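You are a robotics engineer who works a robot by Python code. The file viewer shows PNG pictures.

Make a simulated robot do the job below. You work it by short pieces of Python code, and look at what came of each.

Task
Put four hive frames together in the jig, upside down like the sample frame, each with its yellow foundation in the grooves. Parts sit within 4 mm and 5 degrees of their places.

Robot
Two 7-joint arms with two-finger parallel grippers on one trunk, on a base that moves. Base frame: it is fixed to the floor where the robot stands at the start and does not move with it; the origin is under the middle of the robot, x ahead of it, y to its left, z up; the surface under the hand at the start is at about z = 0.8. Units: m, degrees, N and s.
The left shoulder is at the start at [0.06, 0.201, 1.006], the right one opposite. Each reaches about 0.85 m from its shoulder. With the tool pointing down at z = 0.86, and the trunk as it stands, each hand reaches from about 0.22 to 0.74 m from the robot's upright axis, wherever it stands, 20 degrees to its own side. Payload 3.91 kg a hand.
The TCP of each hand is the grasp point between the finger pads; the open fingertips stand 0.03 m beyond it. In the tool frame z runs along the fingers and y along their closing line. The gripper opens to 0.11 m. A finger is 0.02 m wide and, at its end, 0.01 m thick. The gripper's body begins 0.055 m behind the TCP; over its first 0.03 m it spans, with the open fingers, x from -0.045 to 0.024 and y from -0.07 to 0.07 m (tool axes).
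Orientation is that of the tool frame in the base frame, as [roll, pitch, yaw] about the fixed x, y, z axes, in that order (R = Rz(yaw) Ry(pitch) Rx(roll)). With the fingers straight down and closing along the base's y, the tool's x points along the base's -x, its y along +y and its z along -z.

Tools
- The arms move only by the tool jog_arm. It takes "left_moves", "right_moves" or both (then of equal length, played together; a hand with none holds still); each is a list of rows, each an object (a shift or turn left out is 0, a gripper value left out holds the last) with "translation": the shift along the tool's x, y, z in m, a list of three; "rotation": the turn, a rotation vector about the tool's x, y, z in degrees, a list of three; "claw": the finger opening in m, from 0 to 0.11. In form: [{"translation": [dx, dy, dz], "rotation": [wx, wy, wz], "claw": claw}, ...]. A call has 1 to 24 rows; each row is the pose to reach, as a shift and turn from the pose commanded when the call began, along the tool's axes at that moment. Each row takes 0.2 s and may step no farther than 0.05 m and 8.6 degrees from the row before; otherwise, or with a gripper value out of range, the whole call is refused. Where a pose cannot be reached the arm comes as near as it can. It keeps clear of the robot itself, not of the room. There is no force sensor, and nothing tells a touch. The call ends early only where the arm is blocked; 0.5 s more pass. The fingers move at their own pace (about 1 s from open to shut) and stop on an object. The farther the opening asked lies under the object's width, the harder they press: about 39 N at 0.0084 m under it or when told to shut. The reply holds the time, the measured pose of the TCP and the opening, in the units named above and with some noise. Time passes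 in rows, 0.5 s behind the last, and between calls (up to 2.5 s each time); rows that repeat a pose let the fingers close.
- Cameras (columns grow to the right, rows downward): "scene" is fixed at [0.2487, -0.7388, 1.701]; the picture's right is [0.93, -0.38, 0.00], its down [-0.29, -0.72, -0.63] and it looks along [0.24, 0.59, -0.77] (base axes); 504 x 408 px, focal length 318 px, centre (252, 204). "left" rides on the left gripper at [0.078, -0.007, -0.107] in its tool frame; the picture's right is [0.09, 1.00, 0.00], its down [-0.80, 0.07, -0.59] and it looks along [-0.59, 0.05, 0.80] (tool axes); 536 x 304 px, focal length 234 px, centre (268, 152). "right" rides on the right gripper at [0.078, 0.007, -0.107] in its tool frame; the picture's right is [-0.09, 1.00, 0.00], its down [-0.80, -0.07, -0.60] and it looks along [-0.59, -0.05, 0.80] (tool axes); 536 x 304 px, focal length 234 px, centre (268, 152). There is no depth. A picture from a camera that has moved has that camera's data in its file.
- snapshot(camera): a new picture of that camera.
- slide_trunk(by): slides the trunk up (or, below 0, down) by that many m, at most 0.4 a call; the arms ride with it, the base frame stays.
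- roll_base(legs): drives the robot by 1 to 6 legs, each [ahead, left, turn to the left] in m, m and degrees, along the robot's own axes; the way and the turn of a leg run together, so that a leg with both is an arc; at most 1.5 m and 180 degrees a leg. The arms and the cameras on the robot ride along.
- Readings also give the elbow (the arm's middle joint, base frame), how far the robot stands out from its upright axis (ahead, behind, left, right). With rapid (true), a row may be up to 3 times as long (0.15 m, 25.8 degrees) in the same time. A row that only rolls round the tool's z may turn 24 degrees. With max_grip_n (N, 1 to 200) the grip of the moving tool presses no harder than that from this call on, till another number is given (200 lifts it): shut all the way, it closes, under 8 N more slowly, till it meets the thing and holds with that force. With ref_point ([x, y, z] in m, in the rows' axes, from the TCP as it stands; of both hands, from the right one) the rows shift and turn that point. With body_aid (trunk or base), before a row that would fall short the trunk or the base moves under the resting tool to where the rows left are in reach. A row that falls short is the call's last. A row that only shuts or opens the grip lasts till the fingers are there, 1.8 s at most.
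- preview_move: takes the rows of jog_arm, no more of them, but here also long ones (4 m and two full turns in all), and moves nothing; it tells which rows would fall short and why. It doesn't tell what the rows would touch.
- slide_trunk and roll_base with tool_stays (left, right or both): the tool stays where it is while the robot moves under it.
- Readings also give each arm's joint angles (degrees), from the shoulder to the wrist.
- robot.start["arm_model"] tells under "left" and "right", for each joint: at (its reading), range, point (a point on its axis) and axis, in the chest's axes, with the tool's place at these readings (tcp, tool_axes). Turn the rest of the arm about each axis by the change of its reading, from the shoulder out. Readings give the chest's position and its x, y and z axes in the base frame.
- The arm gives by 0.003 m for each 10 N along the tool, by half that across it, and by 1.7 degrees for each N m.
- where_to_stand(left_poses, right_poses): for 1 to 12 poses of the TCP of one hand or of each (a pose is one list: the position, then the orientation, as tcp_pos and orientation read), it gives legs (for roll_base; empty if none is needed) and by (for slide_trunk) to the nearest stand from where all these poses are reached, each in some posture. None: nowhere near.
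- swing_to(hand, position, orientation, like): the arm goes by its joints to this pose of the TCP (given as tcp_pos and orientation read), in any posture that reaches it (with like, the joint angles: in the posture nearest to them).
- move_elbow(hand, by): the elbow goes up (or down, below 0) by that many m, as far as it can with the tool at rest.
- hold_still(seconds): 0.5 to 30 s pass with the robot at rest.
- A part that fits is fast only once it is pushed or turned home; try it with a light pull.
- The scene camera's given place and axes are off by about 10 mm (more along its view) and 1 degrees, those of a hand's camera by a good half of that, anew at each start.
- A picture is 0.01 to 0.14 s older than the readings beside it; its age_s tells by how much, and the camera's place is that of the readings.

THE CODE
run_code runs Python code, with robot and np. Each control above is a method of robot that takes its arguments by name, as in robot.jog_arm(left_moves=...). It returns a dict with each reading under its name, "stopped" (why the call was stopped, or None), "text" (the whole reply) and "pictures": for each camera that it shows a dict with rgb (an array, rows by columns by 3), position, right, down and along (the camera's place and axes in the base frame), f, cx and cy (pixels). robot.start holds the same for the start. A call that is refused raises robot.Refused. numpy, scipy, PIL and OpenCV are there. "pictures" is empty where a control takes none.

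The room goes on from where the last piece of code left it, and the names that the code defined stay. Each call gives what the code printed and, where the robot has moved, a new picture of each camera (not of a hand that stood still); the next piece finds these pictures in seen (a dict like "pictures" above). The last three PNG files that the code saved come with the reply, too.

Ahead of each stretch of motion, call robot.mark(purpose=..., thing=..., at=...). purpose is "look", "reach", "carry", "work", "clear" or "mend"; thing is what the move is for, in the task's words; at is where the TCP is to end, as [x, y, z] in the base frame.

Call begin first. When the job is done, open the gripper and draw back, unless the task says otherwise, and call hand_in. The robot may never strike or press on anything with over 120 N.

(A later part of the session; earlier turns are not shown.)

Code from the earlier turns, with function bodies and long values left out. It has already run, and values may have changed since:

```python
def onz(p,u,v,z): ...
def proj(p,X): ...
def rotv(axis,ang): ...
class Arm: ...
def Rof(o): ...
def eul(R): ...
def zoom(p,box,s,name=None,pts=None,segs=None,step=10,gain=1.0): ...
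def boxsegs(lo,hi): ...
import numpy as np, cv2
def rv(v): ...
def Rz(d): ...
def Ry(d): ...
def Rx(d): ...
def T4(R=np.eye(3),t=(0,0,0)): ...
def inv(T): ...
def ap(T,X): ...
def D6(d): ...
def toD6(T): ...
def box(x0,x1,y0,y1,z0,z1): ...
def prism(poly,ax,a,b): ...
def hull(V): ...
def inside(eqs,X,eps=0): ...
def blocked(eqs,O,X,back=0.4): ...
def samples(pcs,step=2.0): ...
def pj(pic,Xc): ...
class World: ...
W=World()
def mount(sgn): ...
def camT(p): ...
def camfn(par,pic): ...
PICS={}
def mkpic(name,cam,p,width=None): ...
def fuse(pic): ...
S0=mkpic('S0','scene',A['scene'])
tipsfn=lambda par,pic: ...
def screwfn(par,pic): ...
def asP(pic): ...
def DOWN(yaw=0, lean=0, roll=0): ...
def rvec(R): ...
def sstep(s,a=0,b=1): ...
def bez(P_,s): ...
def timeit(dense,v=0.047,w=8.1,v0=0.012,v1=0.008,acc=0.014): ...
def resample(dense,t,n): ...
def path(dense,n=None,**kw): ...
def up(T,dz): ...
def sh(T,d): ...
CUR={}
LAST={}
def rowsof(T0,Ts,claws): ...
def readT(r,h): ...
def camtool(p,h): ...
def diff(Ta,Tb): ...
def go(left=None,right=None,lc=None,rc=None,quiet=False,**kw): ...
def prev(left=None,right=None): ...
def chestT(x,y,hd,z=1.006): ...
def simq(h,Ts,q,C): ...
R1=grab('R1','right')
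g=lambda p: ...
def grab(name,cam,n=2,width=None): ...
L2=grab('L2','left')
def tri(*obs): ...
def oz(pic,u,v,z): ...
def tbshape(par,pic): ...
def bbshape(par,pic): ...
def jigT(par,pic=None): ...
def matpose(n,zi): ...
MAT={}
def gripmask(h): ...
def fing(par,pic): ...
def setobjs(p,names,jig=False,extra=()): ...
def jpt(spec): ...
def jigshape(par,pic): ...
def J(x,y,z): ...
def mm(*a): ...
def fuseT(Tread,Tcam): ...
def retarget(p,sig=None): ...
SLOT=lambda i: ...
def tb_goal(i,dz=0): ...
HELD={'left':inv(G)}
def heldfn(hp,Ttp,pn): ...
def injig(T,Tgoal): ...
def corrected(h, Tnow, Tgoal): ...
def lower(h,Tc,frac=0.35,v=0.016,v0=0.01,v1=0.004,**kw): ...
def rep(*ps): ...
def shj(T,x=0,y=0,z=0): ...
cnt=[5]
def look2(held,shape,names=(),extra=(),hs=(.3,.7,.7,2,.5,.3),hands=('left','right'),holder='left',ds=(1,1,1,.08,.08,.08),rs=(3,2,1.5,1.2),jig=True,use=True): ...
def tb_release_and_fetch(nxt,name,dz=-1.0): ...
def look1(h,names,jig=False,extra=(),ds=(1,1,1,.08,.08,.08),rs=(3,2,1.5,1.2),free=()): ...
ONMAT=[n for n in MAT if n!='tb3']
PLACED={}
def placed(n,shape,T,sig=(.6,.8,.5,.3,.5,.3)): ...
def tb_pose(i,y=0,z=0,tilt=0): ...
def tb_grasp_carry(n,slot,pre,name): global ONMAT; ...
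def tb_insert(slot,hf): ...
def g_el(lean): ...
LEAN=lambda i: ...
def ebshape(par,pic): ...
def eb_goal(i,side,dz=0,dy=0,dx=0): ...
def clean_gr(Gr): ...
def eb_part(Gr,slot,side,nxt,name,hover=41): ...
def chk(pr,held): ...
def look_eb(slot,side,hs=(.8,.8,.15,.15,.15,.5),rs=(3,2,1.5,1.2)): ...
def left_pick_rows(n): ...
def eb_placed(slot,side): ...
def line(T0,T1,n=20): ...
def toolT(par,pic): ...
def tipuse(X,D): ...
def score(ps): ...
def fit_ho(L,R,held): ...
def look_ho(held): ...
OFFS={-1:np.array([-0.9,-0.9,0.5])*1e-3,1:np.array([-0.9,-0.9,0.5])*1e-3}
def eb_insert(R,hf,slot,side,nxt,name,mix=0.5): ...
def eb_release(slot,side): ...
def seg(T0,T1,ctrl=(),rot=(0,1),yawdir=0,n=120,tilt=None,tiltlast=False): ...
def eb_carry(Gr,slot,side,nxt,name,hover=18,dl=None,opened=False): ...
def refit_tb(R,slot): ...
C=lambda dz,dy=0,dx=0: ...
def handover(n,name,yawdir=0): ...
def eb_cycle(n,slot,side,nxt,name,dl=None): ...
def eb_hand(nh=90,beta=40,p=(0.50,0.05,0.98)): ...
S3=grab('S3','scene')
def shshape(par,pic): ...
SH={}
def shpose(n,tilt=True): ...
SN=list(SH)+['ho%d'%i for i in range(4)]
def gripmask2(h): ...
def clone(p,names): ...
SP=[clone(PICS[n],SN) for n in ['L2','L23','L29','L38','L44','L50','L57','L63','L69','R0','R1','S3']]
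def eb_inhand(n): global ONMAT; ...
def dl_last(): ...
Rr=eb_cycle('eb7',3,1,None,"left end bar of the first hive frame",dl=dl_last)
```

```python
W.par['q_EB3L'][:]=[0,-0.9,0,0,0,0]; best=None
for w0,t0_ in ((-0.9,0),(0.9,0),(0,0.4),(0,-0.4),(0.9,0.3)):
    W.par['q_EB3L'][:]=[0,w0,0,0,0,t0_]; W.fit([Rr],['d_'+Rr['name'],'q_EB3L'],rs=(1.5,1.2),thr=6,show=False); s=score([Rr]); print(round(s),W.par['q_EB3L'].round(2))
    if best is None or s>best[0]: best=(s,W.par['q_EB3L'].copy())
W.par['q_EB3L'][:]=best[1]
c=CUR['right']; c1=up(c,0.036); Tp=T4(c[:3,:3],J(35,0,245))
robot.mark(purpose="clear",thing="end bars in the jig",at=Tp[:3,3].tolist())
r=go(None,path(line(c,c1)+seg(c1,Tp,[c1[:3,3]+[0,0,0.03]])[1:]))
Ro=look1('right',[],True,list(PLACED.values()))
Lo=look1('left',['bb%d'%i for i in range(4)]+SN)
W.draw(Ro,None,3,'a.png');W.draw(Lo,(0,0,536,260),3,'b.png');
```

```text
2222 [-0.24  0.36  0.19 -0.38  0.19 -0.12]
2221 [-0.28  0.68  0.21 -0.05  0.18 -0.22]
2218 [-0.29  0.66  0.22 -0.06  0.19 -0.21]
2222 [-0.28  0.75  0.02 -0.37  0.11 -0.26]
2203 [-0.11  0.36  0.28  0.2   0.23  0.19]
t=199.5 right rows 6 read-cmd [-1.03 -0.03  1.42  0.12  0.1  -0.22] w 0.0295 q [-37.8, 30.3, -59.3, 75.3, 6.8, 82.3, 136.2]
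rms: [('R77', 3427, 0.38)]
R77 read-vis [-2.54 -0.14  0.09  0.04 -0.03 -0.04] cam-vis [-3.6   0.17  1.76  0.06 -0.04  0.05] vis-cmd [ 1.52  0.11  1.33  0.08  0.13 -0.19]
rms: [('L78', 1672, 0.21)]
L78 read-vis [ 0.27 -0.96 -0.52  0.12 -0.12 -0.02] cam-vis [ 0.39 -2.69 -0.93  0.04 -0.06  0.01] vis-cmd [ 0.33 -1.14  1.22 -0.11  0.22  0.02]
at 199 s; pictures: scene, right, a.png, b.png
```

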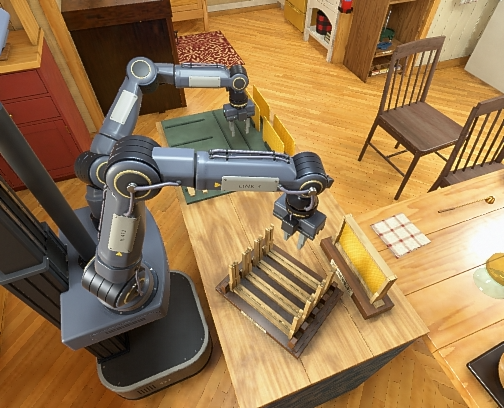

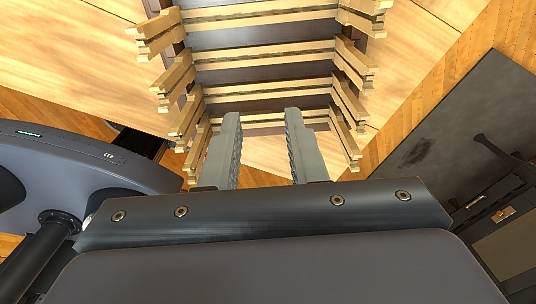

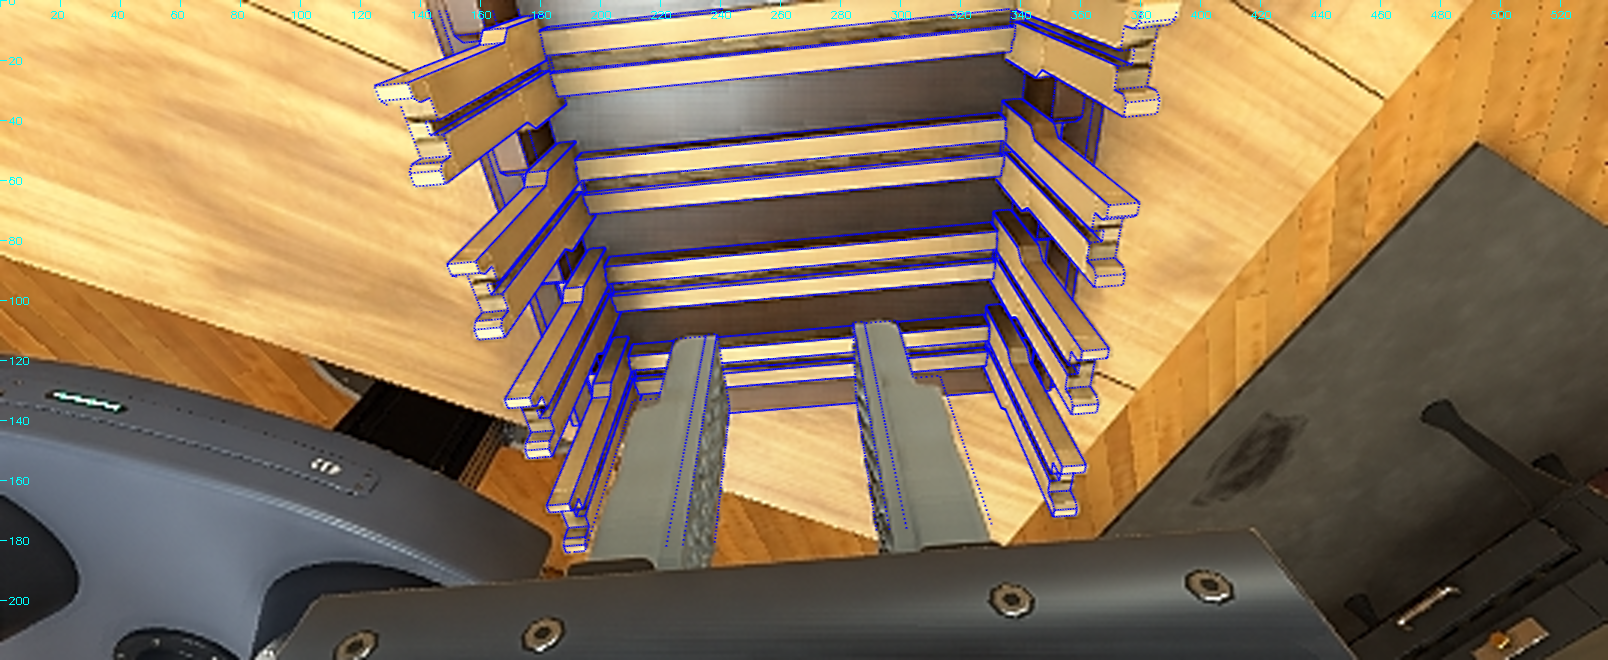

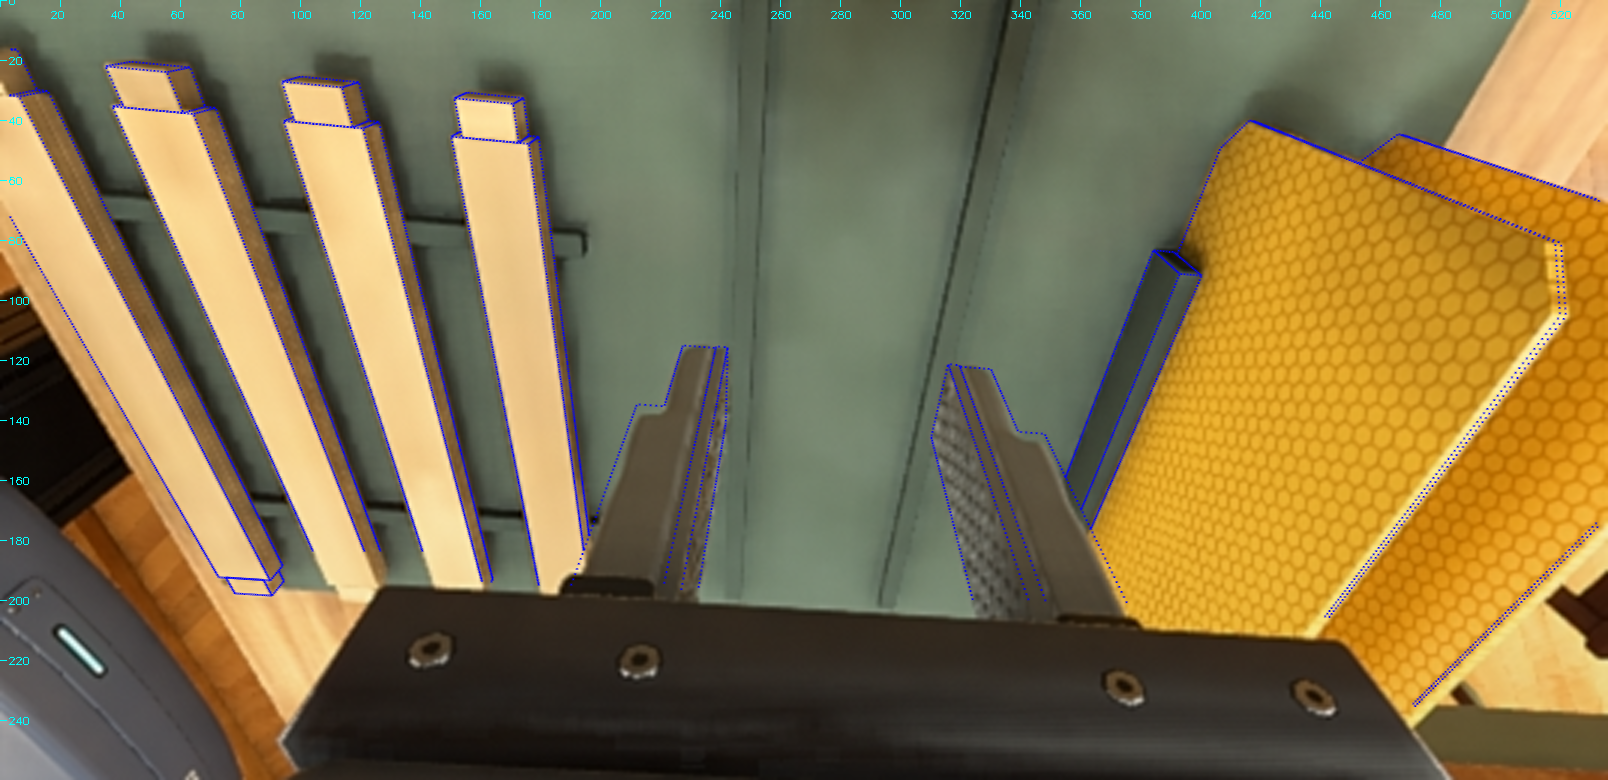

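```python
JP=[PICS[n] for n in ['R52','R59','R65','R71','R76','R77']]
for n in PLACED:
    if n[0]=='E': W.prior['q_'+n][0][:]=0; W.prior['q_'+n][1][:]=[.15,.7,.7,.7,.3,.15]
    else: W.prior['q_'+n][0][:]=0; W.prior['q_'+n][1][:]=[.6,.8,.15,.03,.1,.3]
old=[PICS[n] for n in ['R0','R1','R2','R3b']]
for p in JP: W.prior['d_'+p['name']][1][:]=[.9,.9,.9,.08,.08,.08]
W.fit(JP+old,['q_'+n for n in PLACED]+['d_'+p['name'] for p in JP+old]+['p_jig','c_right'],rs=(1.5,1.2),thr=6)
W.show(['q_'+n for n in PLACED]+['p_jig','c_right']); rep(*JP)
Ji=inv(jigT(W.par))
for i in range(4):
    print(i,[(ap(Ji@PLACED['EB%d%s'%(i,s)][1](W.par),mm(130,0,9.5))*1e3).round(1) for s in 'RL'],(ap(Ji@PLACED['TB%d'%i][1](W.par),np.array([mm(0,100,14),mm(0,-100,14)]))*1e3).round(1).tolist())
W.par['sh'][2]=2.8; W.prior['sh'][0][2]=2.8; W.prior['sh'][1][2]=0.4
SP=SP[:-1]+[Lo]
W.fit(SP,['p_sh%d'%i for i in range(4)]+['sh','hold','zsh','d_'+Lo['name'],'bb']+['p_bb%d'%i for i in range(4)],rs=(2,1.5,1.2),thr=8,sep=2.0,step=3)
W.show(['p_sh%d'%i for i in range(4)]+['sh','hold','zsh','bb'])
W.draw(Ro,(115,15,205,120),10,'a.png',model=False); W.draw(Lo,(400,30,536,240),5,'b.png');
```

```text
rms: [('R52', 2514, 0.26), ('R59', 1351, 0.22), ('R65', 2048, 0.21), ('R71', 2937, 0.24), ('R76', 3079, 0.25), ('R77', 3350, 0.27), ('R0', 3217, 0.21), ('R1', 2839, 0.18), ('R2', 1348, 0.32), ('R3b', 1086, 0.21)]
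q_TB3 [-0.31  0.51  0.4  -0.01  0.06 -0.01] +- [0.05 0.11 0.09 0.03 0.1  0.03]
q_TB2 [-0.32  0.51  0.2  -0.    0.07 -0.08] +- [0.04 0.11 0.07 0.03 0.09 0.02]
q_TB1 [-0.28  0.59  0.34 -0.    0.03 -0.02] +- [0.04 0.09 0.06 0.03 0.09 0.02]
q_TB0 [-0.31  0.37  0.38 -0.01  0.08 -0.  ] +- [0.04 0.12 0.06 0.03 0.09 0.02]
q_EB3R [ 0.05 -0.1   0.85  0.6   0.15  0.09] +- [0.14 0.11 0.23 0.3  0.11 0.07]
q_EB2R [ 0.05 -0.71  0.02  0.58  0.06  0.07] +- [0.13 0.1  0.17 0.2  0.1  0.07]
q_EB1R [0.01 0.05 0.43 0.25 0.09 0.05] +- [0.09 0.09 0.14 0.16 0.08 0.06]
q_EB0R [-0.05  0.4   0.58  0.78  0.13 -0.05] +- [0.07 0.09 0.1  0.14 0.06 0.05]
q_EB0L [ 0.03 -0.34 -0.03  0.31  0.11 -0.1 ] +- [0.14 0.21 0.2  0.27 0.1  0.1 ]
q_EB1L [-0.02 -0.54  0.24 -0.02  0.02 -0.04] +- [0.14 0.18 0.17 0.25 0.08 0.09]
q_EB2L [-0.06 -0.23  0.03  0.06 -0.03 -0.13] +- [0.13 0.15 0.18 0.25 0.08 0.07]
q_EB3L [-0.19  0.97 -0.05 -0.8  -0.03 -0.09] +- [0.13 0.14 0.2  0.29 0.1  0.07]
p_jig [ 479.46 -383.65  821.22   27.04] +- [0.18 0.15 0.26 0.03]
c_right [ 3.86 -0.34 -6.16 -1.33 -0.78 -0.46] +- [0.06 0.06 0.07 0.02 0.03 0.03]
R52 read-vis [ 0.9  -1.02  0.05  0.06 -0.11 -0.  ] cam-vis [ 0.94 -0.37  1.43 -0.02 -0.08  0.02] vis-cmd [-1.79  0.14  1.08 -0.03  0.14 -0.15]
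R59 read-vis [-0.68  0.66 -0.01  0.02 -0.04  0.  ] cam-vis [-0.8  -0.02  0.77 -0.03  0.01  0.01] vis-cmd [-0.12 -0.82  1.13  0.03  0.14  0.09]
R65 read-vis [-1.58  0.09 -0.26  0.15 -0.06  0.  ] cam-vis [-1.64 -0.1   0.19  0.1  -0.08  0.04] vis-cmd [-0.54 -0.77 -0.04 -0.14  0.12  0.01]
R71 read-vis [-0.86 -0.45  0.58  0.14 -0.05 -0.07] cam-vis [-2.89  0.56  1.82  0.1  -0.07  0.11] vis-cmd [ 0.2  -1.61 -0.04 -0.37  0.34  0.06]
R76 read-vis [-1.17 -0.14  0.08 -0.03 -0.06  0.13] cam-vis [-2.16  0.92  0.55 -0.05 -0.09  0.11] vis-cmd [-0.56 -2.09  1.37  0.15  0.16 -0.35]
R77 read-vis [-1.33  0.06  0.51 -0.03  0.02 -0.01] cam-vis [-2.39  0.37  2.18 -0.01  0.01  0.08] vis-cmd [ 0.3  -0.09  0.91  0.15  0.08 -0.21]
0 [array([ -77.5, -100.4,  130. ]), array([-77.1, 100. , 130.1])] [[-77.7, -100.4, 14.4], [-77.7, 99.6, 14.4]]
1 [array([ -25.2, -100.6,  130. ]), array([-25.1,  99.4, 130. ])] [[-25.7, -100.6, 14.3], [-25.6, 99.4, 14.3]]
2 [array([  26.1, -100. ,  130.1]), array([ 27. ,  99.9, 129.9])] [[26.1, -100.5, 14.2], [26.4, 99.5, 14.2]]
3 [array([  78.8, -100. ,  130.1]), array([ 77.8, 100.1, 129.8])] [[78.1, -100.5, 14.4], [78.1, 99.5, 14.4]]
rms: [('L2', 269, 0.25), ('L23', 259, 0.29), ('L29', 265, 0.22), ('L38', 313, 0.43), ('L44', 275, 0.28), ('L50', 274, 0.22), ('L57', 260, 0.22), ('L63', 365, 0.3), ('L69', 387, 0.29), ('R0', 279, 0.35), ('R1', 317, 0.3), ('L78', 1127, 0.1)]
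p_sh0 [721.96 187.7   -2.04  -0.02] +- [0.08 0.07 0.04 0.07]
p_sh1 [730.74 437.83  -2.03  -0.12] +- [0.08 0.06 0.04 0.08]
p_sh2 [768.29 186.44  -2.75  -1.43] +- [0.54 0.21 0.23 0.22]
p_sh3 [778.1  436.43  -1.93   0.16] +- [0.75 0.63 0.44 0.69]
sh [102.58 123.84   3.4    9.32   9.44] +- [0.06 0.08 0.07 0.17 0.16]
hold [ 9.74 59.63 21.16] +- [0.06 0.06 0.05]
zsh [810.51] +- [0.05]
bb [ 98.78 109.84  11.18   8.13   9.77   9.7 ] +- [0.41 0.4  0.04 0.08 0.08 0.16]
at 199 s; pictures: a.png, b.png
```

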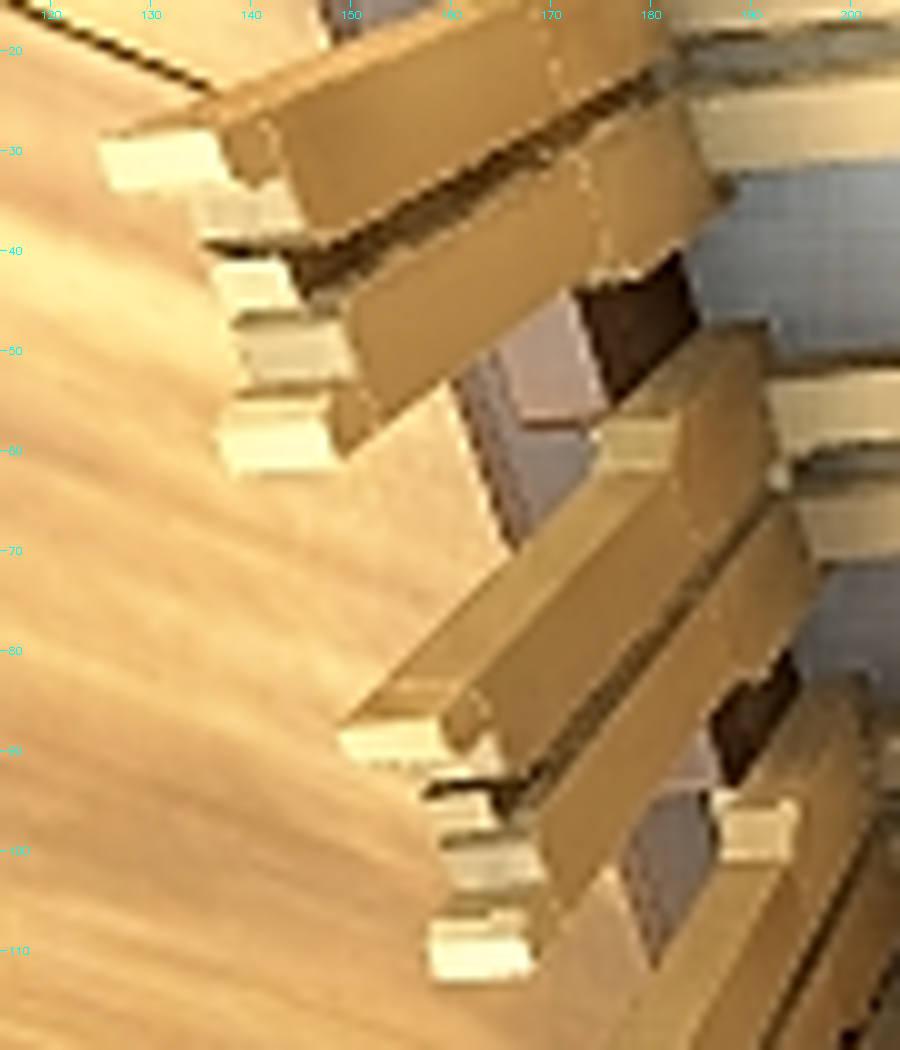

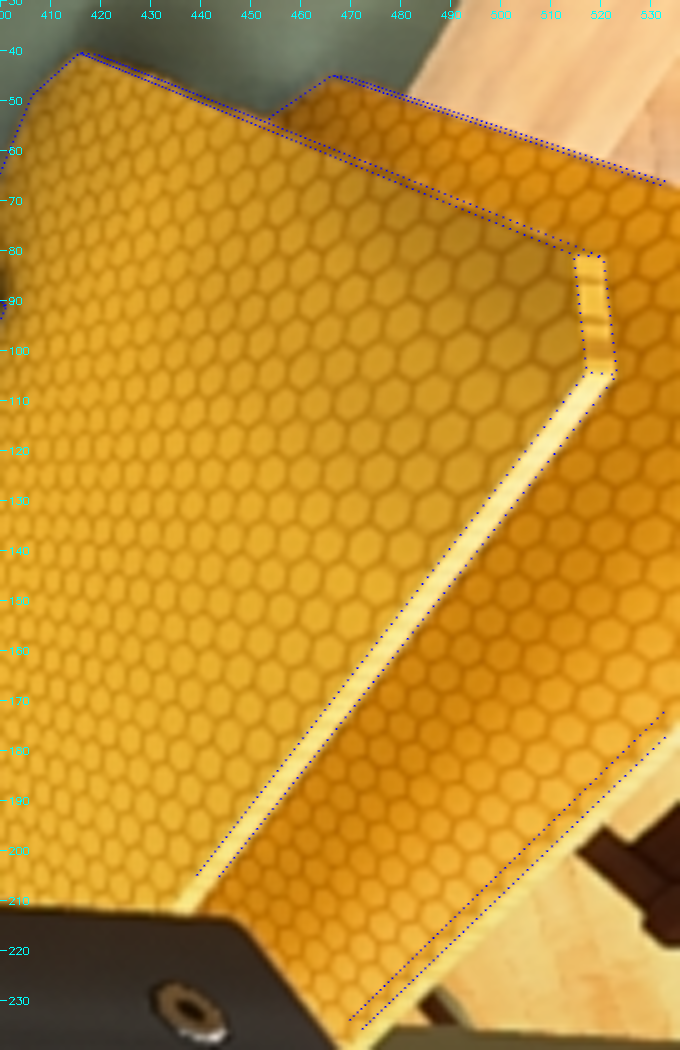

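```python
W.par['p_sh2'][:]=[770,186,-2.04,0]; W.par['p_sh3'][:]=[778.7,436.1,-2.04,0]; W.par['sh'][2]=3.1
for i in range(4): W.prior['p_sh%d'%i][0][:]=W.par['p_sh%d'%i]; W.prior['p_sh%d'%i][1][:]=[1.5,1.5,.3,.7]
print('table edge',oz(Lo,0.5,84,0.801),oz(Lo,88,238,0.801),oz(PICS['R55'],10,22,0.801),oz(PICS['R55'],380,163,0.801))
print('floor things',[oz(S0,*a,0).round(2) for a in ((8,283),(0,300),(30,187),(110,122))],[oz(PICS['R77'],*a,0).round(2) for a in ((492,48),(380,165))])
def g_sh(flip): return T4(DOWN(90 if flip else -90),mm(0,-55 if flip else 55,124+5))
def sh_goal(i,flip,dz=0,dx=0,dy=0):
    Ji=inv(jigT(W.par)); a,b=[ap(Ji@PLACED['EB%d%s'%(i,s)][1](W.par),mm(130,0,9.5)) for s in 'RL']; c=(a+b)/2
    yaw=-np.degrees(np.arctan2(b[0]-a[0],b[1]-a[1]))
    return jigT(W.par)@T4(Rz(yaw+(180 if flip else 0)),np.r_[c[:2],0]+mm(dx,dy,dz))
q=np.radians(LAST['r']['left_joint angles']); Tst=up(CUR['left'],0.12); x0=np.array([0.0207,-0.077]); tw=np.array([-0.178,0.191])
for f in np.linspace(0.01,1,8):
    th=np.radians(-75*f); V=np.array([[np.sin(th),-(1-np.cos(th))],[1-np.cos(th),np.sin(th)]])/th; xy=x0+V@tw*f
    CB=chestT(*xy,-75*f,1.126); qs,e=simq('left',[Tst],q,CB); q=np.radians(qs[-1]); print(xy.round(3),round(-75*f),round(xy[0]+0.14*(np.cos(th)-np.sin(th))+0.1,3),qs[-1].round(),round(e,4))
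for n,flip,slot in (('sh0',0,3),('sh2',0,2),('sh1',1,1),('sh3',1,0),('sh3',1,3)):
    Tg=SH[n](W.par)@g_sh(flip); qs,e=simq('left',path(seg(Tst,Tg)),q,CB); print(n,qs[-1].round(),round(e,4))
    Th=sh_goal(slot,flip,146)@g_sh(flip); q2,e=simq('left',path(seg(Tg,Th,[Tg[:3,3]+[-0.03,0,0.25]],yawdir=-1 if flip else 1))+[sh_goal(slot,flip,9)@g_sh(flip)],np.radians(qs[-1]),CB); print('  ',q2[-2].round(),q2[-1].round(),round(e,4),q2[:,3].min().round())
```

```text
table edge [0.3021 0.2209 0.801 ] [ 0.2825 -0.0656  0.801 ] [ 0.2886 -0.041   0.801 ] [ 0.2698 -0.5919  0.801 ]
floor things [array([-0.74,  0.58,  0.  ]), array([-0.78,  0.49,  0.  ]), array([-0.65,  1.37,  0.  ]), array([-0.01,  1.96,  0.  ])] [array([ 0.74, -1.46,  0.  ]), array([-0.06, -1.43,  0.  ])]
[ 0.019 -0.075] -1 0.261 [ 31.  48.  46.  64. -53.  84. -78.] 0.0
[-0.003 -0.046] -11 0.262 [ 42.  42.  46.  69. -49.  81. -76.] 0.0
[-0.02  -0.013] -22 0.263 [ 54.  36.  46.  75. -46.  78. -75.] 0.0
[-0.03   0.023] -33 0.264 [ 67.  29.  46.  80. -41.  74. -75.] 0.0
[-0.033  0.06 ] -43 0.265 [ 81.  22.  46.  85. -34.  69. -78.] 0.0
[-0.029  0.096] -54 0.266 [ 95.  16.  45.  90. -26.  64. -82.] 0.0
[-0.019  0.132] -64 0.268 [110.  10.  43.  94. -17.  60. -90.] 0.0
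[-0.003  0.165] -75 0.269 [123.   6.  39.  98.  -7.  57. -99.] 0.0
sh0 [104.  37.  34.  73. -29.  58. -84.] 0.0
   [ 29.  47.  40.  52. -48.  90.  13.] [ 34.  55.  36.  61. -52.  73.  17.] 0.0 52.0
sh2 [ 99.  44.  34.  57. -30.  66. -86.] 0.0
   [ 24.  47.  38.  53. -47.  89.  18.] [ 29.  56.  35.  63. -51.  72.  22.] 0.0 53.0
sh1 [100.  40.   3.  58.   1.  61.  64.] 0.0
   [ 21.  51.  44.  53. -52.  91.  26.] [ 26.  59.  40.  63. -56.  75.  30.] 0.0 53.0
sh3 [98. 49.  3. 40. -0. 71. 67.] 0.0
   [ 14.  53.  42.  51. -52.  91.  30.] [ 20.  61.  38.  61. -56.  75.  34.] 0.0 41.0
sh3 [98. 49.  3. 40. -0. 71. 67.] 0.0
   [ 28.  46.  37.  52. -46.  89.  13.] [ 33.  54.  34.  61. -49.  72.  17.] 0.0 41.0
at 199 s; pictures: none, as the robot has not moved
```

```python
robot.mark(purpose="reach",thing="first foundation sheet",at=(SH['sh0'](W.par)@g_sh(0))[:3,3].tolist())
r=robot.slide_trunk(by=0.12); print(r['text'])
r=robot.roll_base(legs=[[-0.194,0.184,-75.0]],tool_stays="left"); LAST['r']=r; print(r['text'])
for h in ('left','right'): CUR[h]=readT(r,h)
ONMAT=['bb%d'%i for i in range(4)]+SN
Lo=look1('left',ONMAT,ds=(2,2,2,.15,.15,.15),rs=(4,3,2,1.5,1.2))
W.draw(Lo,(0,0,536,260),3,'b.png');
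```

```text
time_s: 201.5
left_tcp_pos: [0.5994, 0.2425, 1.061]
left_orientation: [-179.8, 0.0, 88.0]
left_width: 0.048
left_joint angles: [30.1, 48.1, 47.4, 64.5, -53.4, 85.1, -77.2]
left_elbow: [0.296, 0.3191, 1.2941]
right_tcp_pos: [0.5098, -0.3674, 1.1865]
right_orientation: [-179.6, 0.1, 26.7]
right_width: 0.0295
right_joint angles: [-38.2, 30.4, -59.9, 75.6, 7.1, 82.2, 136.0]
right_elbow: [0.2123, -0.2796, 1.4382]
trunk travel left (down, up): [-0.57, 0.02]
robot x, y, heading: [0.0165, -0.0726, 0.1]
stands out: [0.638, 0.287, 0.476, 0.353]
chest position: [0.021, -0.0744, 1.1256]
chest axes: [[1.0, -0.0016, -0.0024], [0.0016, 1.0, -0.0004], [0.0024, 0.0004, 1.0]]
time_s: 212.1
left_tcp_pos: [0.5936, 0.2563, 1.0614]
left_orientation: [180.0, -0.2, 89.5]
left_width: 0.048
left_joint angles: [117.1, 7.5, 35.8, 95.1, -8.2, 59.1, -96.4]
left_elbow: [0.3244, 0.2272, 1.4259]
right_tcp_pos: [-0.1635, -0.386, 1.187]
right_orientation: [-179.6, 0.1, -46.8]
right_width: 0.0295
right_joint angles: [-37.8, 30.7, -59.8, 75.2, 7.4, 82.4, 135.9]
right_elbow: [-0.1623, -0.076, 1.4338]
trunk travel left (down, up): [-0.57, 0.02]
robot x, y, heading: [-0.026, 0.1655, -73.5]
stands out: [0.591, 0.287, 0.678, 0.352]
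chest position: [-0.0223, 0.1662, 1.1253]
chest axes: [[0.2839, -0.9588, -0.0011], [0.9588, 0.2839, -0.0008], [0.0011, -0.0008, 1.0]]
rms: [('L79', 1663, 0.17)]
L79 read-vis [-0.03 -0.45  0.09  0.03  0.13  0.1 ] cam-vis [ 0.51 -1.55 -0.79 -0.19  0.18  0.02] vis-cmd [ 0.03  0.45 -0.09 -0.03 -0.13 -0.1 ]
at 212 s; pictures: scene, right, left, b.png
```

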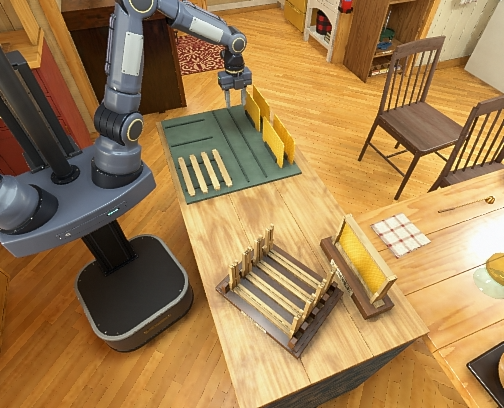

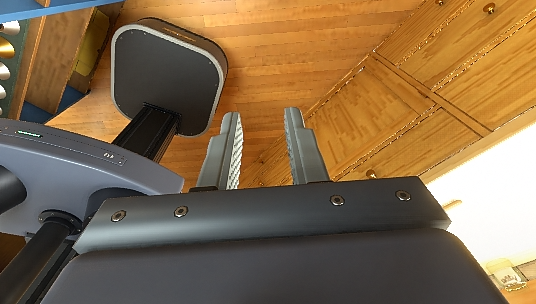

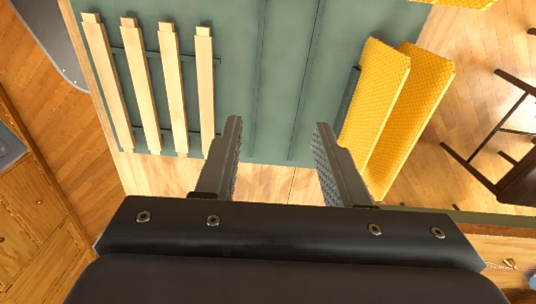

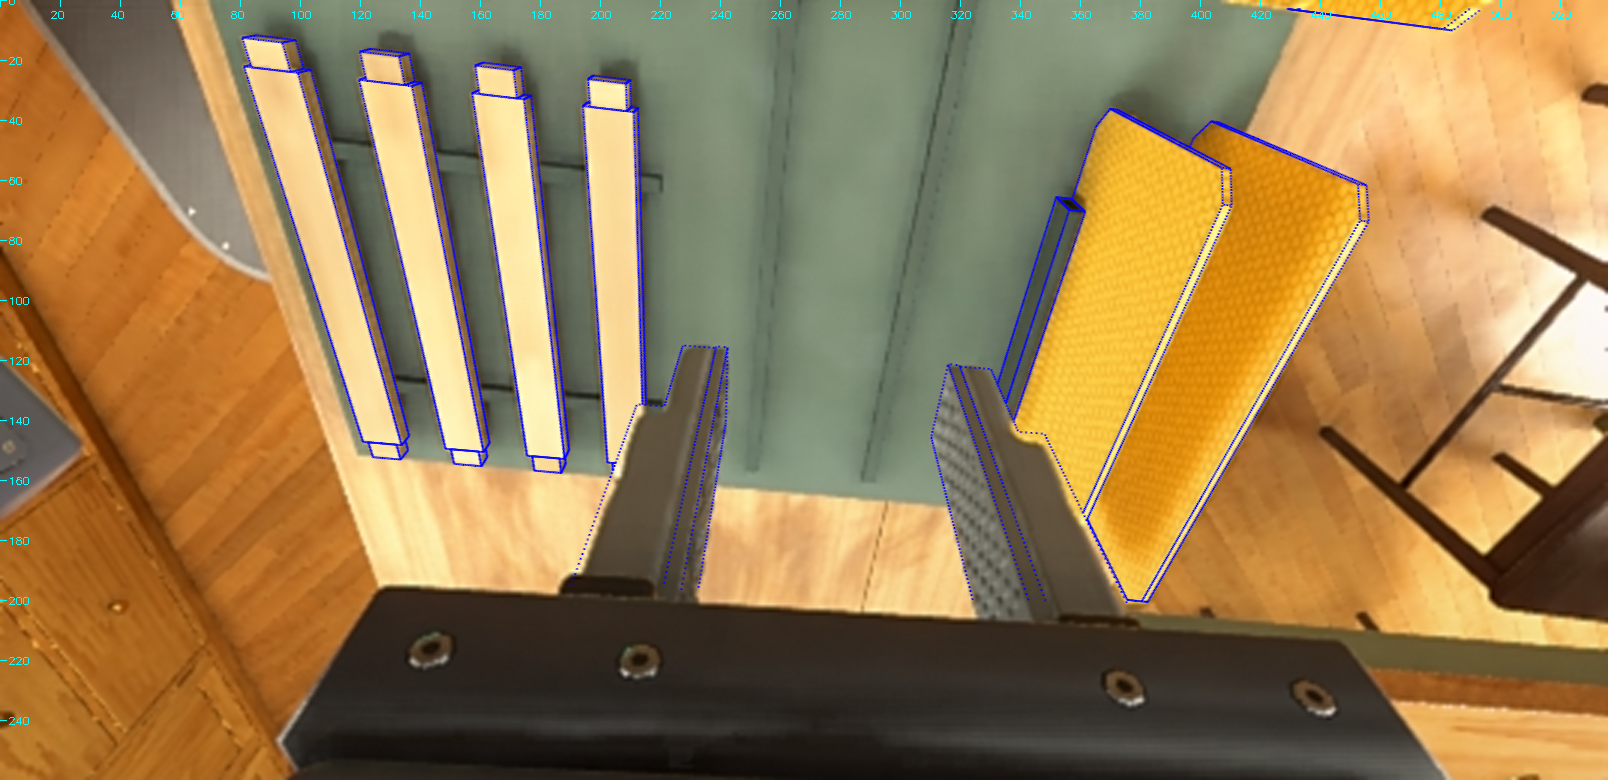

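```python
W.fit([Lo,PICS['L78']],['p_sh0','p_sh2','d_L79','d_L78'],rs=(1.5,1.2),thr=8); W.show(['p_sh0','p_sh2'])
CUR['left']=sh(toolT(W.par,Lo),-np.array([0,-0.5,0.7])*1e-3)
Tg=SH['sh0'](W.par)@g_sh(0); Tp=up(Tg,0.036)
pl=path(seg(CUR['left'],Tp,[Tp[:3,3]+[0,0,0.05]]),acc=0.009,v1=0.004)
r=go(pl,lc=0.024)
Lp=look1('left',ONMAT,ds=(1.5,1.5,1.5,.1,.1,.1))
W.draw(Lp,(0,0,536,220),3,'b.png');
```

```text
rms: [('L79', 1680, 0.18), ('L78', 1667, 0.11)]
p_sh0 [721.84 187.65  -2.07  -0.02] +- [0.15 0.16 0.07 0.04]
p_sh2 [769.84 185.91  -2.    -0.46] +- [0.42 0.29 0.11 0.2 ]
t=213.8 left rows 7 read-cmd [-0.89 -0.92  1.19  0.2   0.11 -0.23] w 0.0237 q [96.3, 34.6, 27.8, 66.4, -22.9, 63.6, -87.2]
rms: [('L80', 1741, 0.19)]
L80 read-vis [-0.9  -2.24 -1.3   0.02  0.08 -0.19] cam-vis [ 0.52 -3.92 -2.17 -0.06  0.08 -0.18] vis-cmd [ 0.01  1.32  2.49  0.18  0.02 -0.04]
at 214 s; pictures: scene, left, b.png
```

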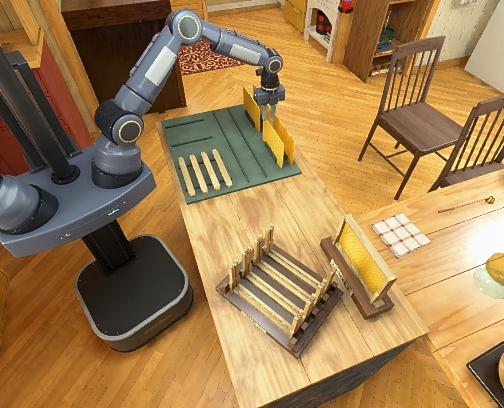

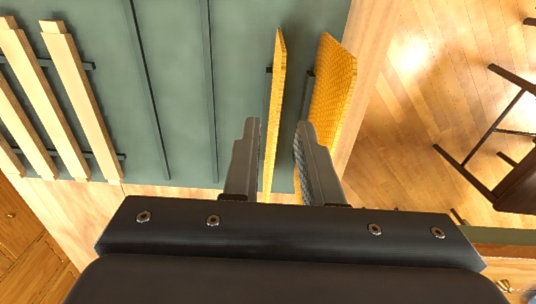

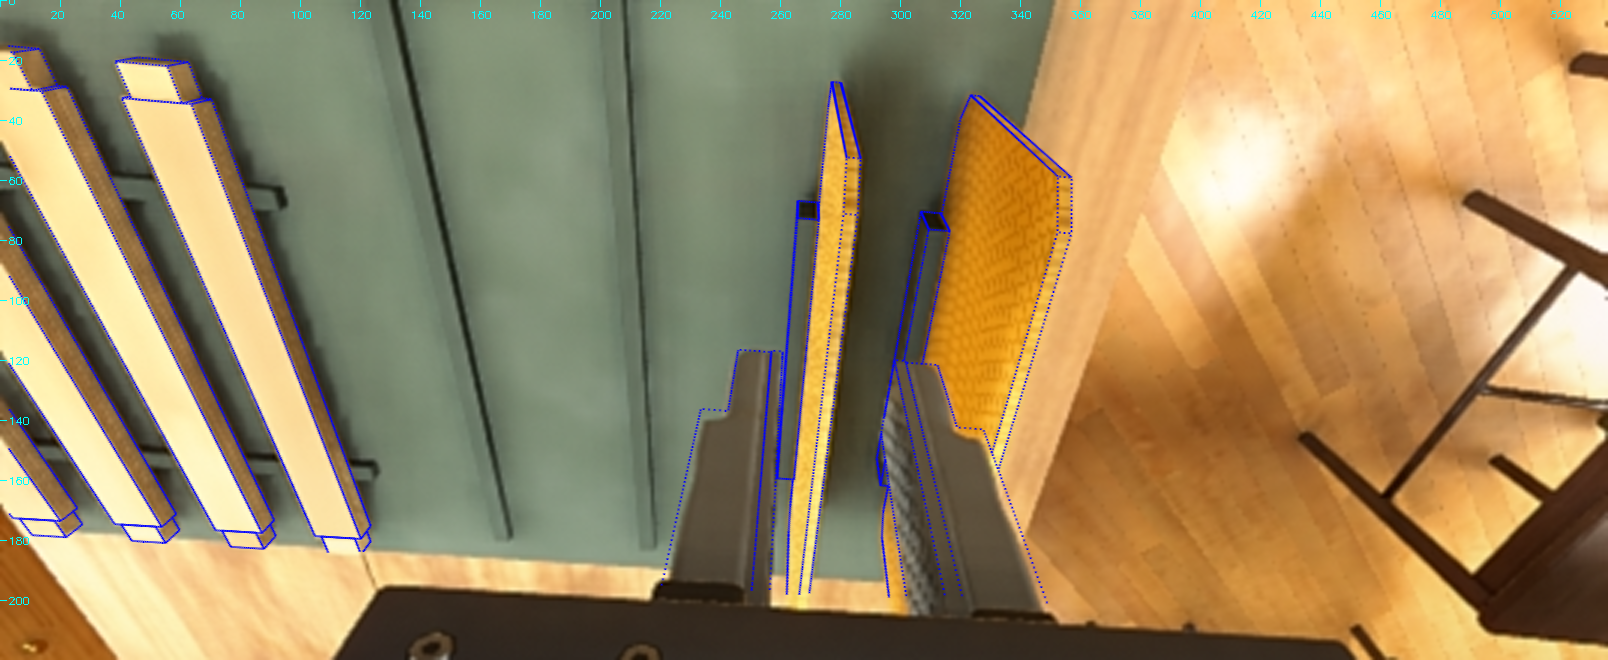

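```python
def sh_grasp(n,flip,Lp):
    global ONMAT
    Tg=SH[n](W.par)@g_sh(flip); Tc=corrected('left',toolT(W.par,Lp),Tg)
    pl=lower('left',Tc,frac=0.4,v1=0.003); go(pl+[Tc,Tc],lc=[None]*(len(pl)+1)+[0.0])
    ONMAT=[m for m in ONMAT if m!=n]
    cnt[0]+=1; p=grab('L%d'%cnt[0],'left',3); G0=g_sh(flip); P0=T4(t=G0[:3,3]-mm(0,0,18))
    W.add('g_'+n,np.zeros(6),[.2,1.5,1.5,.3,.2,.2]); f=lambda par,pic=None:toolT(par,p)@inv(G0)@P0@D6(par['g_'+n])@inv(P0)
    setobjs(p,ONMAT,False,[('sh',f,True)]); W.prior['d_'+p['name']][1][:]=[1.5,1.5,1.5,.1,.1,.1]
    # the sheet still stands on the mat
    ex=lambda par:(diff(f(par),SH[n](par))[[1,2,3]])/np.array([.7,.3,.08])
    W.fit([p],['g_'+n,'d_'+p['name']],rs=(3,2,1.5,1.2),thr=6,extra=ex); W.show(['g_'+n]); rep(p); print('moved on mat',diff(f(W.par),SH[n](W.par)).round(2))
    G=inv(f(W.par))@toolT(W.par,p); HELD['left']=inv(G); W.draw(p,(200,0,380,210),5,'a.png'); return G
G=sh_grasp('sh0',0,Lp)
OFFB=np.array([0,0,2.5])*1e-3
def sh_carry(G,slot,flip,z=130):
    c=CUR['left']; c1=up(c,0.035); Th=sh(sh_goal(slot,flip,152)@G,-OFFB); Te=sh(sh_goal(slot,flip,z)@G,-OFFB)
    a=c1[:3,3]; b=Th[:3,3]
    d=line(c,c1)+seg(c1,Th,[a+[-0.02,0,0.10],a*0.5+b*0.5+[-0.03,0,0.13],b+[0,0,0.04]],rot=(0.12,0.92),yawdir=-1 if flip else 1)[1:]+line(Th,Te)[1:]
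    return path(d,w=8.5,v=0.049,v0=0.012,v1=0.003,acc=0.008)
def chk_sh(pl):
    Ji=inv(jigT(W.par))
    for T in pl:
        X=ap(T@HELD['left'],np.array([mm(0,-102,0),mm(0,102,0)])); print(X.round(3).tolist(),(ap(Ji,X)*1e3).round().tolist())
pl=sh_carry(G,3,0); print(len(pl)); chk_sh(pl); prev(pl)
```

```text
t=215.7 left rows 6 read-cmd [-0.69 -1.59  1.18 -0.22 -0.05 -0.08] w 0.0023 q [95.8, 38.0, 26.7, 67.7, -23.6, 58.8, -86.7]
rms: [('L81', 1230, 0.22)]
g_sh0 [-0.09  0.73  1.16  0.34 -0.05 -0.  ] +- [0.1  0.18 0.33 0.08 0.05 0.14]
L81 read-vis [-0.31 -1.06 -0.25 -0.1   0.17  0.18] cam-vis [ 1.13 -1.39 -1.71 -0.08  0.04  0.12] vis-cmd [-0.38 -0.53  1.43 -0.12 -0.21 -0.26]
moved on mat [ 0.   -1.14  0.05  0.03 -0.3  -0.22]
19
[[0.718, 0.085, 0.824], [0.726, 0.289, 0.825]] [[426.0, 309.0, 3.0], [525.0, 487.0, 4.0]]
[[0.718, 0.085, 0.848], [0.725, 0.289, 0.848]] [[425.0, 309.0, 26.0], [524.0, 488.0, 27.0]]
[[0.709, 0.076, 0.875], [0.716, 0.279, 0.876]] [[413.0, 305.0, 54.0], [512.0, 483.0, 55.0]]
[[0.697, 0.051, 0.902], [0.702, 0.255, 0.903]] [[392.0, 289.0, 81.0], [489.0, 468.0, 82.0]]
[[0.686, 0.016, 0.927], [0.684, 0.22, 0.927]] [[366.0, 262.0, 105.0], [457.0, 445.0, 106.0]]
[[0.675, -0.024, 0.947], [0.665, 0.18, 0.947]] [[338.0, 231.0, 125.0], [422.0, 417.0, 126.0]]
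[[0.665, -0.066, 0.962], [0.647, 0.138, 0.963]] [[310.0, 199.0, 141.0], [386.0, 388.0, 142.0]]
[[0.655, -0.108, 0.975], [0.628, 0.094, 0.976]] [[282.0, 165.0, 154.0], [350.0, 358.0, 154.0]]
[[0.646, -0.151, 0.985], [0.611, 0.049, 0.986]] [[254.0, 131.0, 164.0], [314.0, 326.0, 164.0]]
[[0.637, -0.195, 0.993], [0.593, 0.004, 0.993]] [[226.0, 96.0, 172.0], [277.0, 294.0, 172.0]]
[[0.629, -0.238, 0.998], [0.576, -0.041, 0.999]] [[199.0, 61.0, 177.0], [241.0, 261.0, 177.0]]
[[0.621, -0.282, 1.001], [0.559, -0.088, 1.002]] [[172.0, 26.0, 180.0], [205.0, 227.0, 180.0]]
[[0.613, -0.326, 1.002], [0.542, -0.134, 1.002]] [[146.0, -9.0, 181.0], [169.0, 193.0, 181.0]]
[[0.607, -0.366, 0.999], [0.527, -0.178, 0.999]] [[121.0, -42.0, 178.0], [136.0, 161.0, 178.0]]
[[0.602, -0.399, 0.994], [0.515, -0.215, 0.994]] [[102.0, -70.0, 172.0], [109.0, 134.0, 173.0]]
[[0.599, -0.425, 0.985], [0.506, -0.243, 0.985]] [[88.0, -91.0, 164.0], [88.0, 113.0, 164.0]]
[[0.596, -0.439, 0.97], [0.502, -0.257, 0.97]] [[79.0, -102.0, 149.0], [78.0, 102.0, 149.0]]
[[0.596, -0.439, 0.956], [0.502, -0.257, 0.956]] [[79.0, -102.0, 134.0], [78.0, 102.0, 134.0]]
[[0.596, -0.439, 0.949], [0.502, -0.257, 0.949]] [[79.0, -102.0, 128.0], [78.0, 102.0, 128.0]]
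every row is in reach
at 216 s; pictures: scene, left, a.png
```

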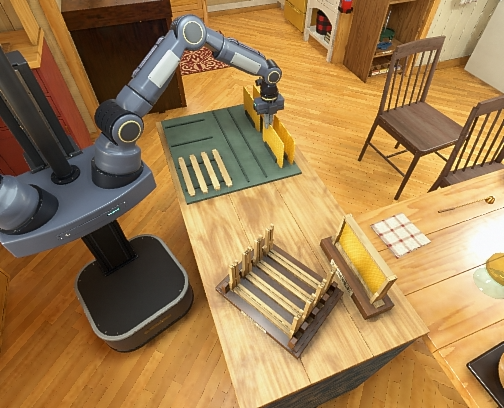

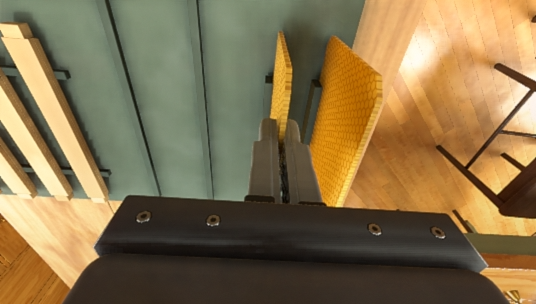

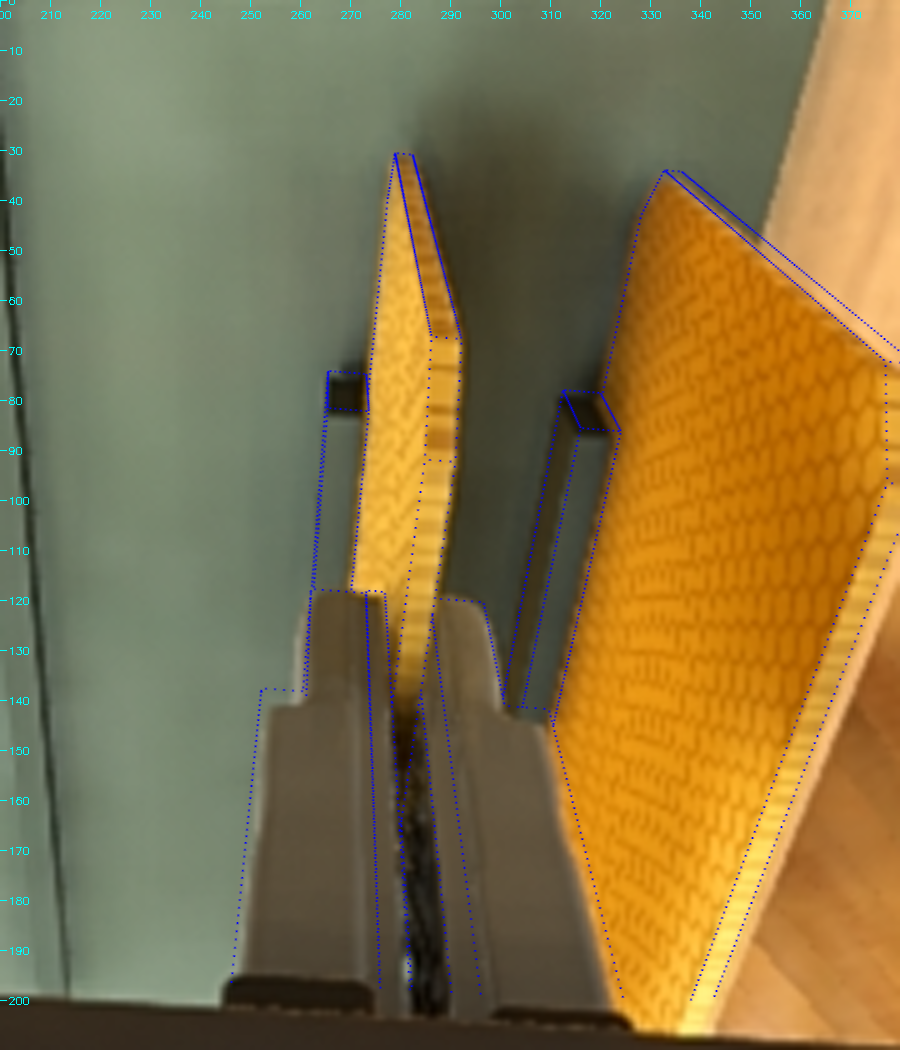

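```python
pl=sh_carry(G,3,0,z=132)
robot.mark(purpose="carry",thing="first foundation sheet",at=(sh_goal(3,0,9)@G)[:3,3].tolist())
r=go(pl)
def look_sh(slot,flip,hs=(.15,.5,.5,.2,.15,.15),rs=(4,3,2,1.5,1.2),free=()):
    cnt[0]+=1; k=cnt[0]; p=grab('L%d'%k,'left',3); held=HELD['left']; P0=T4(t=g_sh(flip)[:3,3]-mm(0,0,18))
    W.add('h_%d'%k,np.zeros(6),hs); hf=lambda par,pic=None: toolT(par,p)@held@P0@D6(par['h_%d'%k])@inv(P0)
    setobjs(p,[],True,[('sh',hf,True)]+list(PLACED.values())); W.prior['d_'+p['name']][1][:]=[1.5,1.5,1.5,.1,.1,.1]
    W.fit([p],['d_'+p['name']],rs=rs[:2],thr=6,show=False)
    W.fit([p],['d_'+p['name'],'h_%d'%k]+list(free),rs=rs[2:],thr=6); W.show(['h_%d'%k]+list(free)); rep(p)
    Tn=hf(W.par); Ji=inv(jigT(W.par)); c=np.array([mm(0,-102.5,0),mm(0,102.5,0)])
    print('sheet vs goal',injig(Tn,sh_goal(slot,flip)),'corners',((ap(Ji@Tn,c)-ap(Ji@sh_goal(slot,flip),c))*1e3).round(1).tolist())
    return p,hf
p,hf=look_sh(3,0)
W.draw(p,None,3,'a.png');W.draw(p,(235,0,325,110),9,'b.png');
```

```text
t=220.3 left rows 19 read-cmd [-1.4   0.29  1.83  0.06  0.2  -0.12] w 0.0022 q [25.5, 48.9, 32.1, 47.1, -43.5, 87.7, 8.7]
rms: [('L82', 2517, 0.37)]
h_82 [ 0.01 -0.02 -0.1   0.05  0.09 -0.07] +- [0.08 0.18 0.45 0.17 0.05 0.1 ]
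L82 read-vis [-0.97  1.24 -0.63  0.07 -0.15  0.12] cam-vis [-0.37 -0.89 -1.13  0.02 -0.14  0.04] vis-cmd [-0.43 -0.95  2.46 -0.01  0.34 -0.24]
sheet vs goal [ -1.95  -0.25 131.68   0.19   0.4   -0.3 ] corners [[-2.5, -0.3, 131.3], [-1.4, -0.3, 132.0]]
at 220 s; pictures: scene, left, a.png, b.png
```

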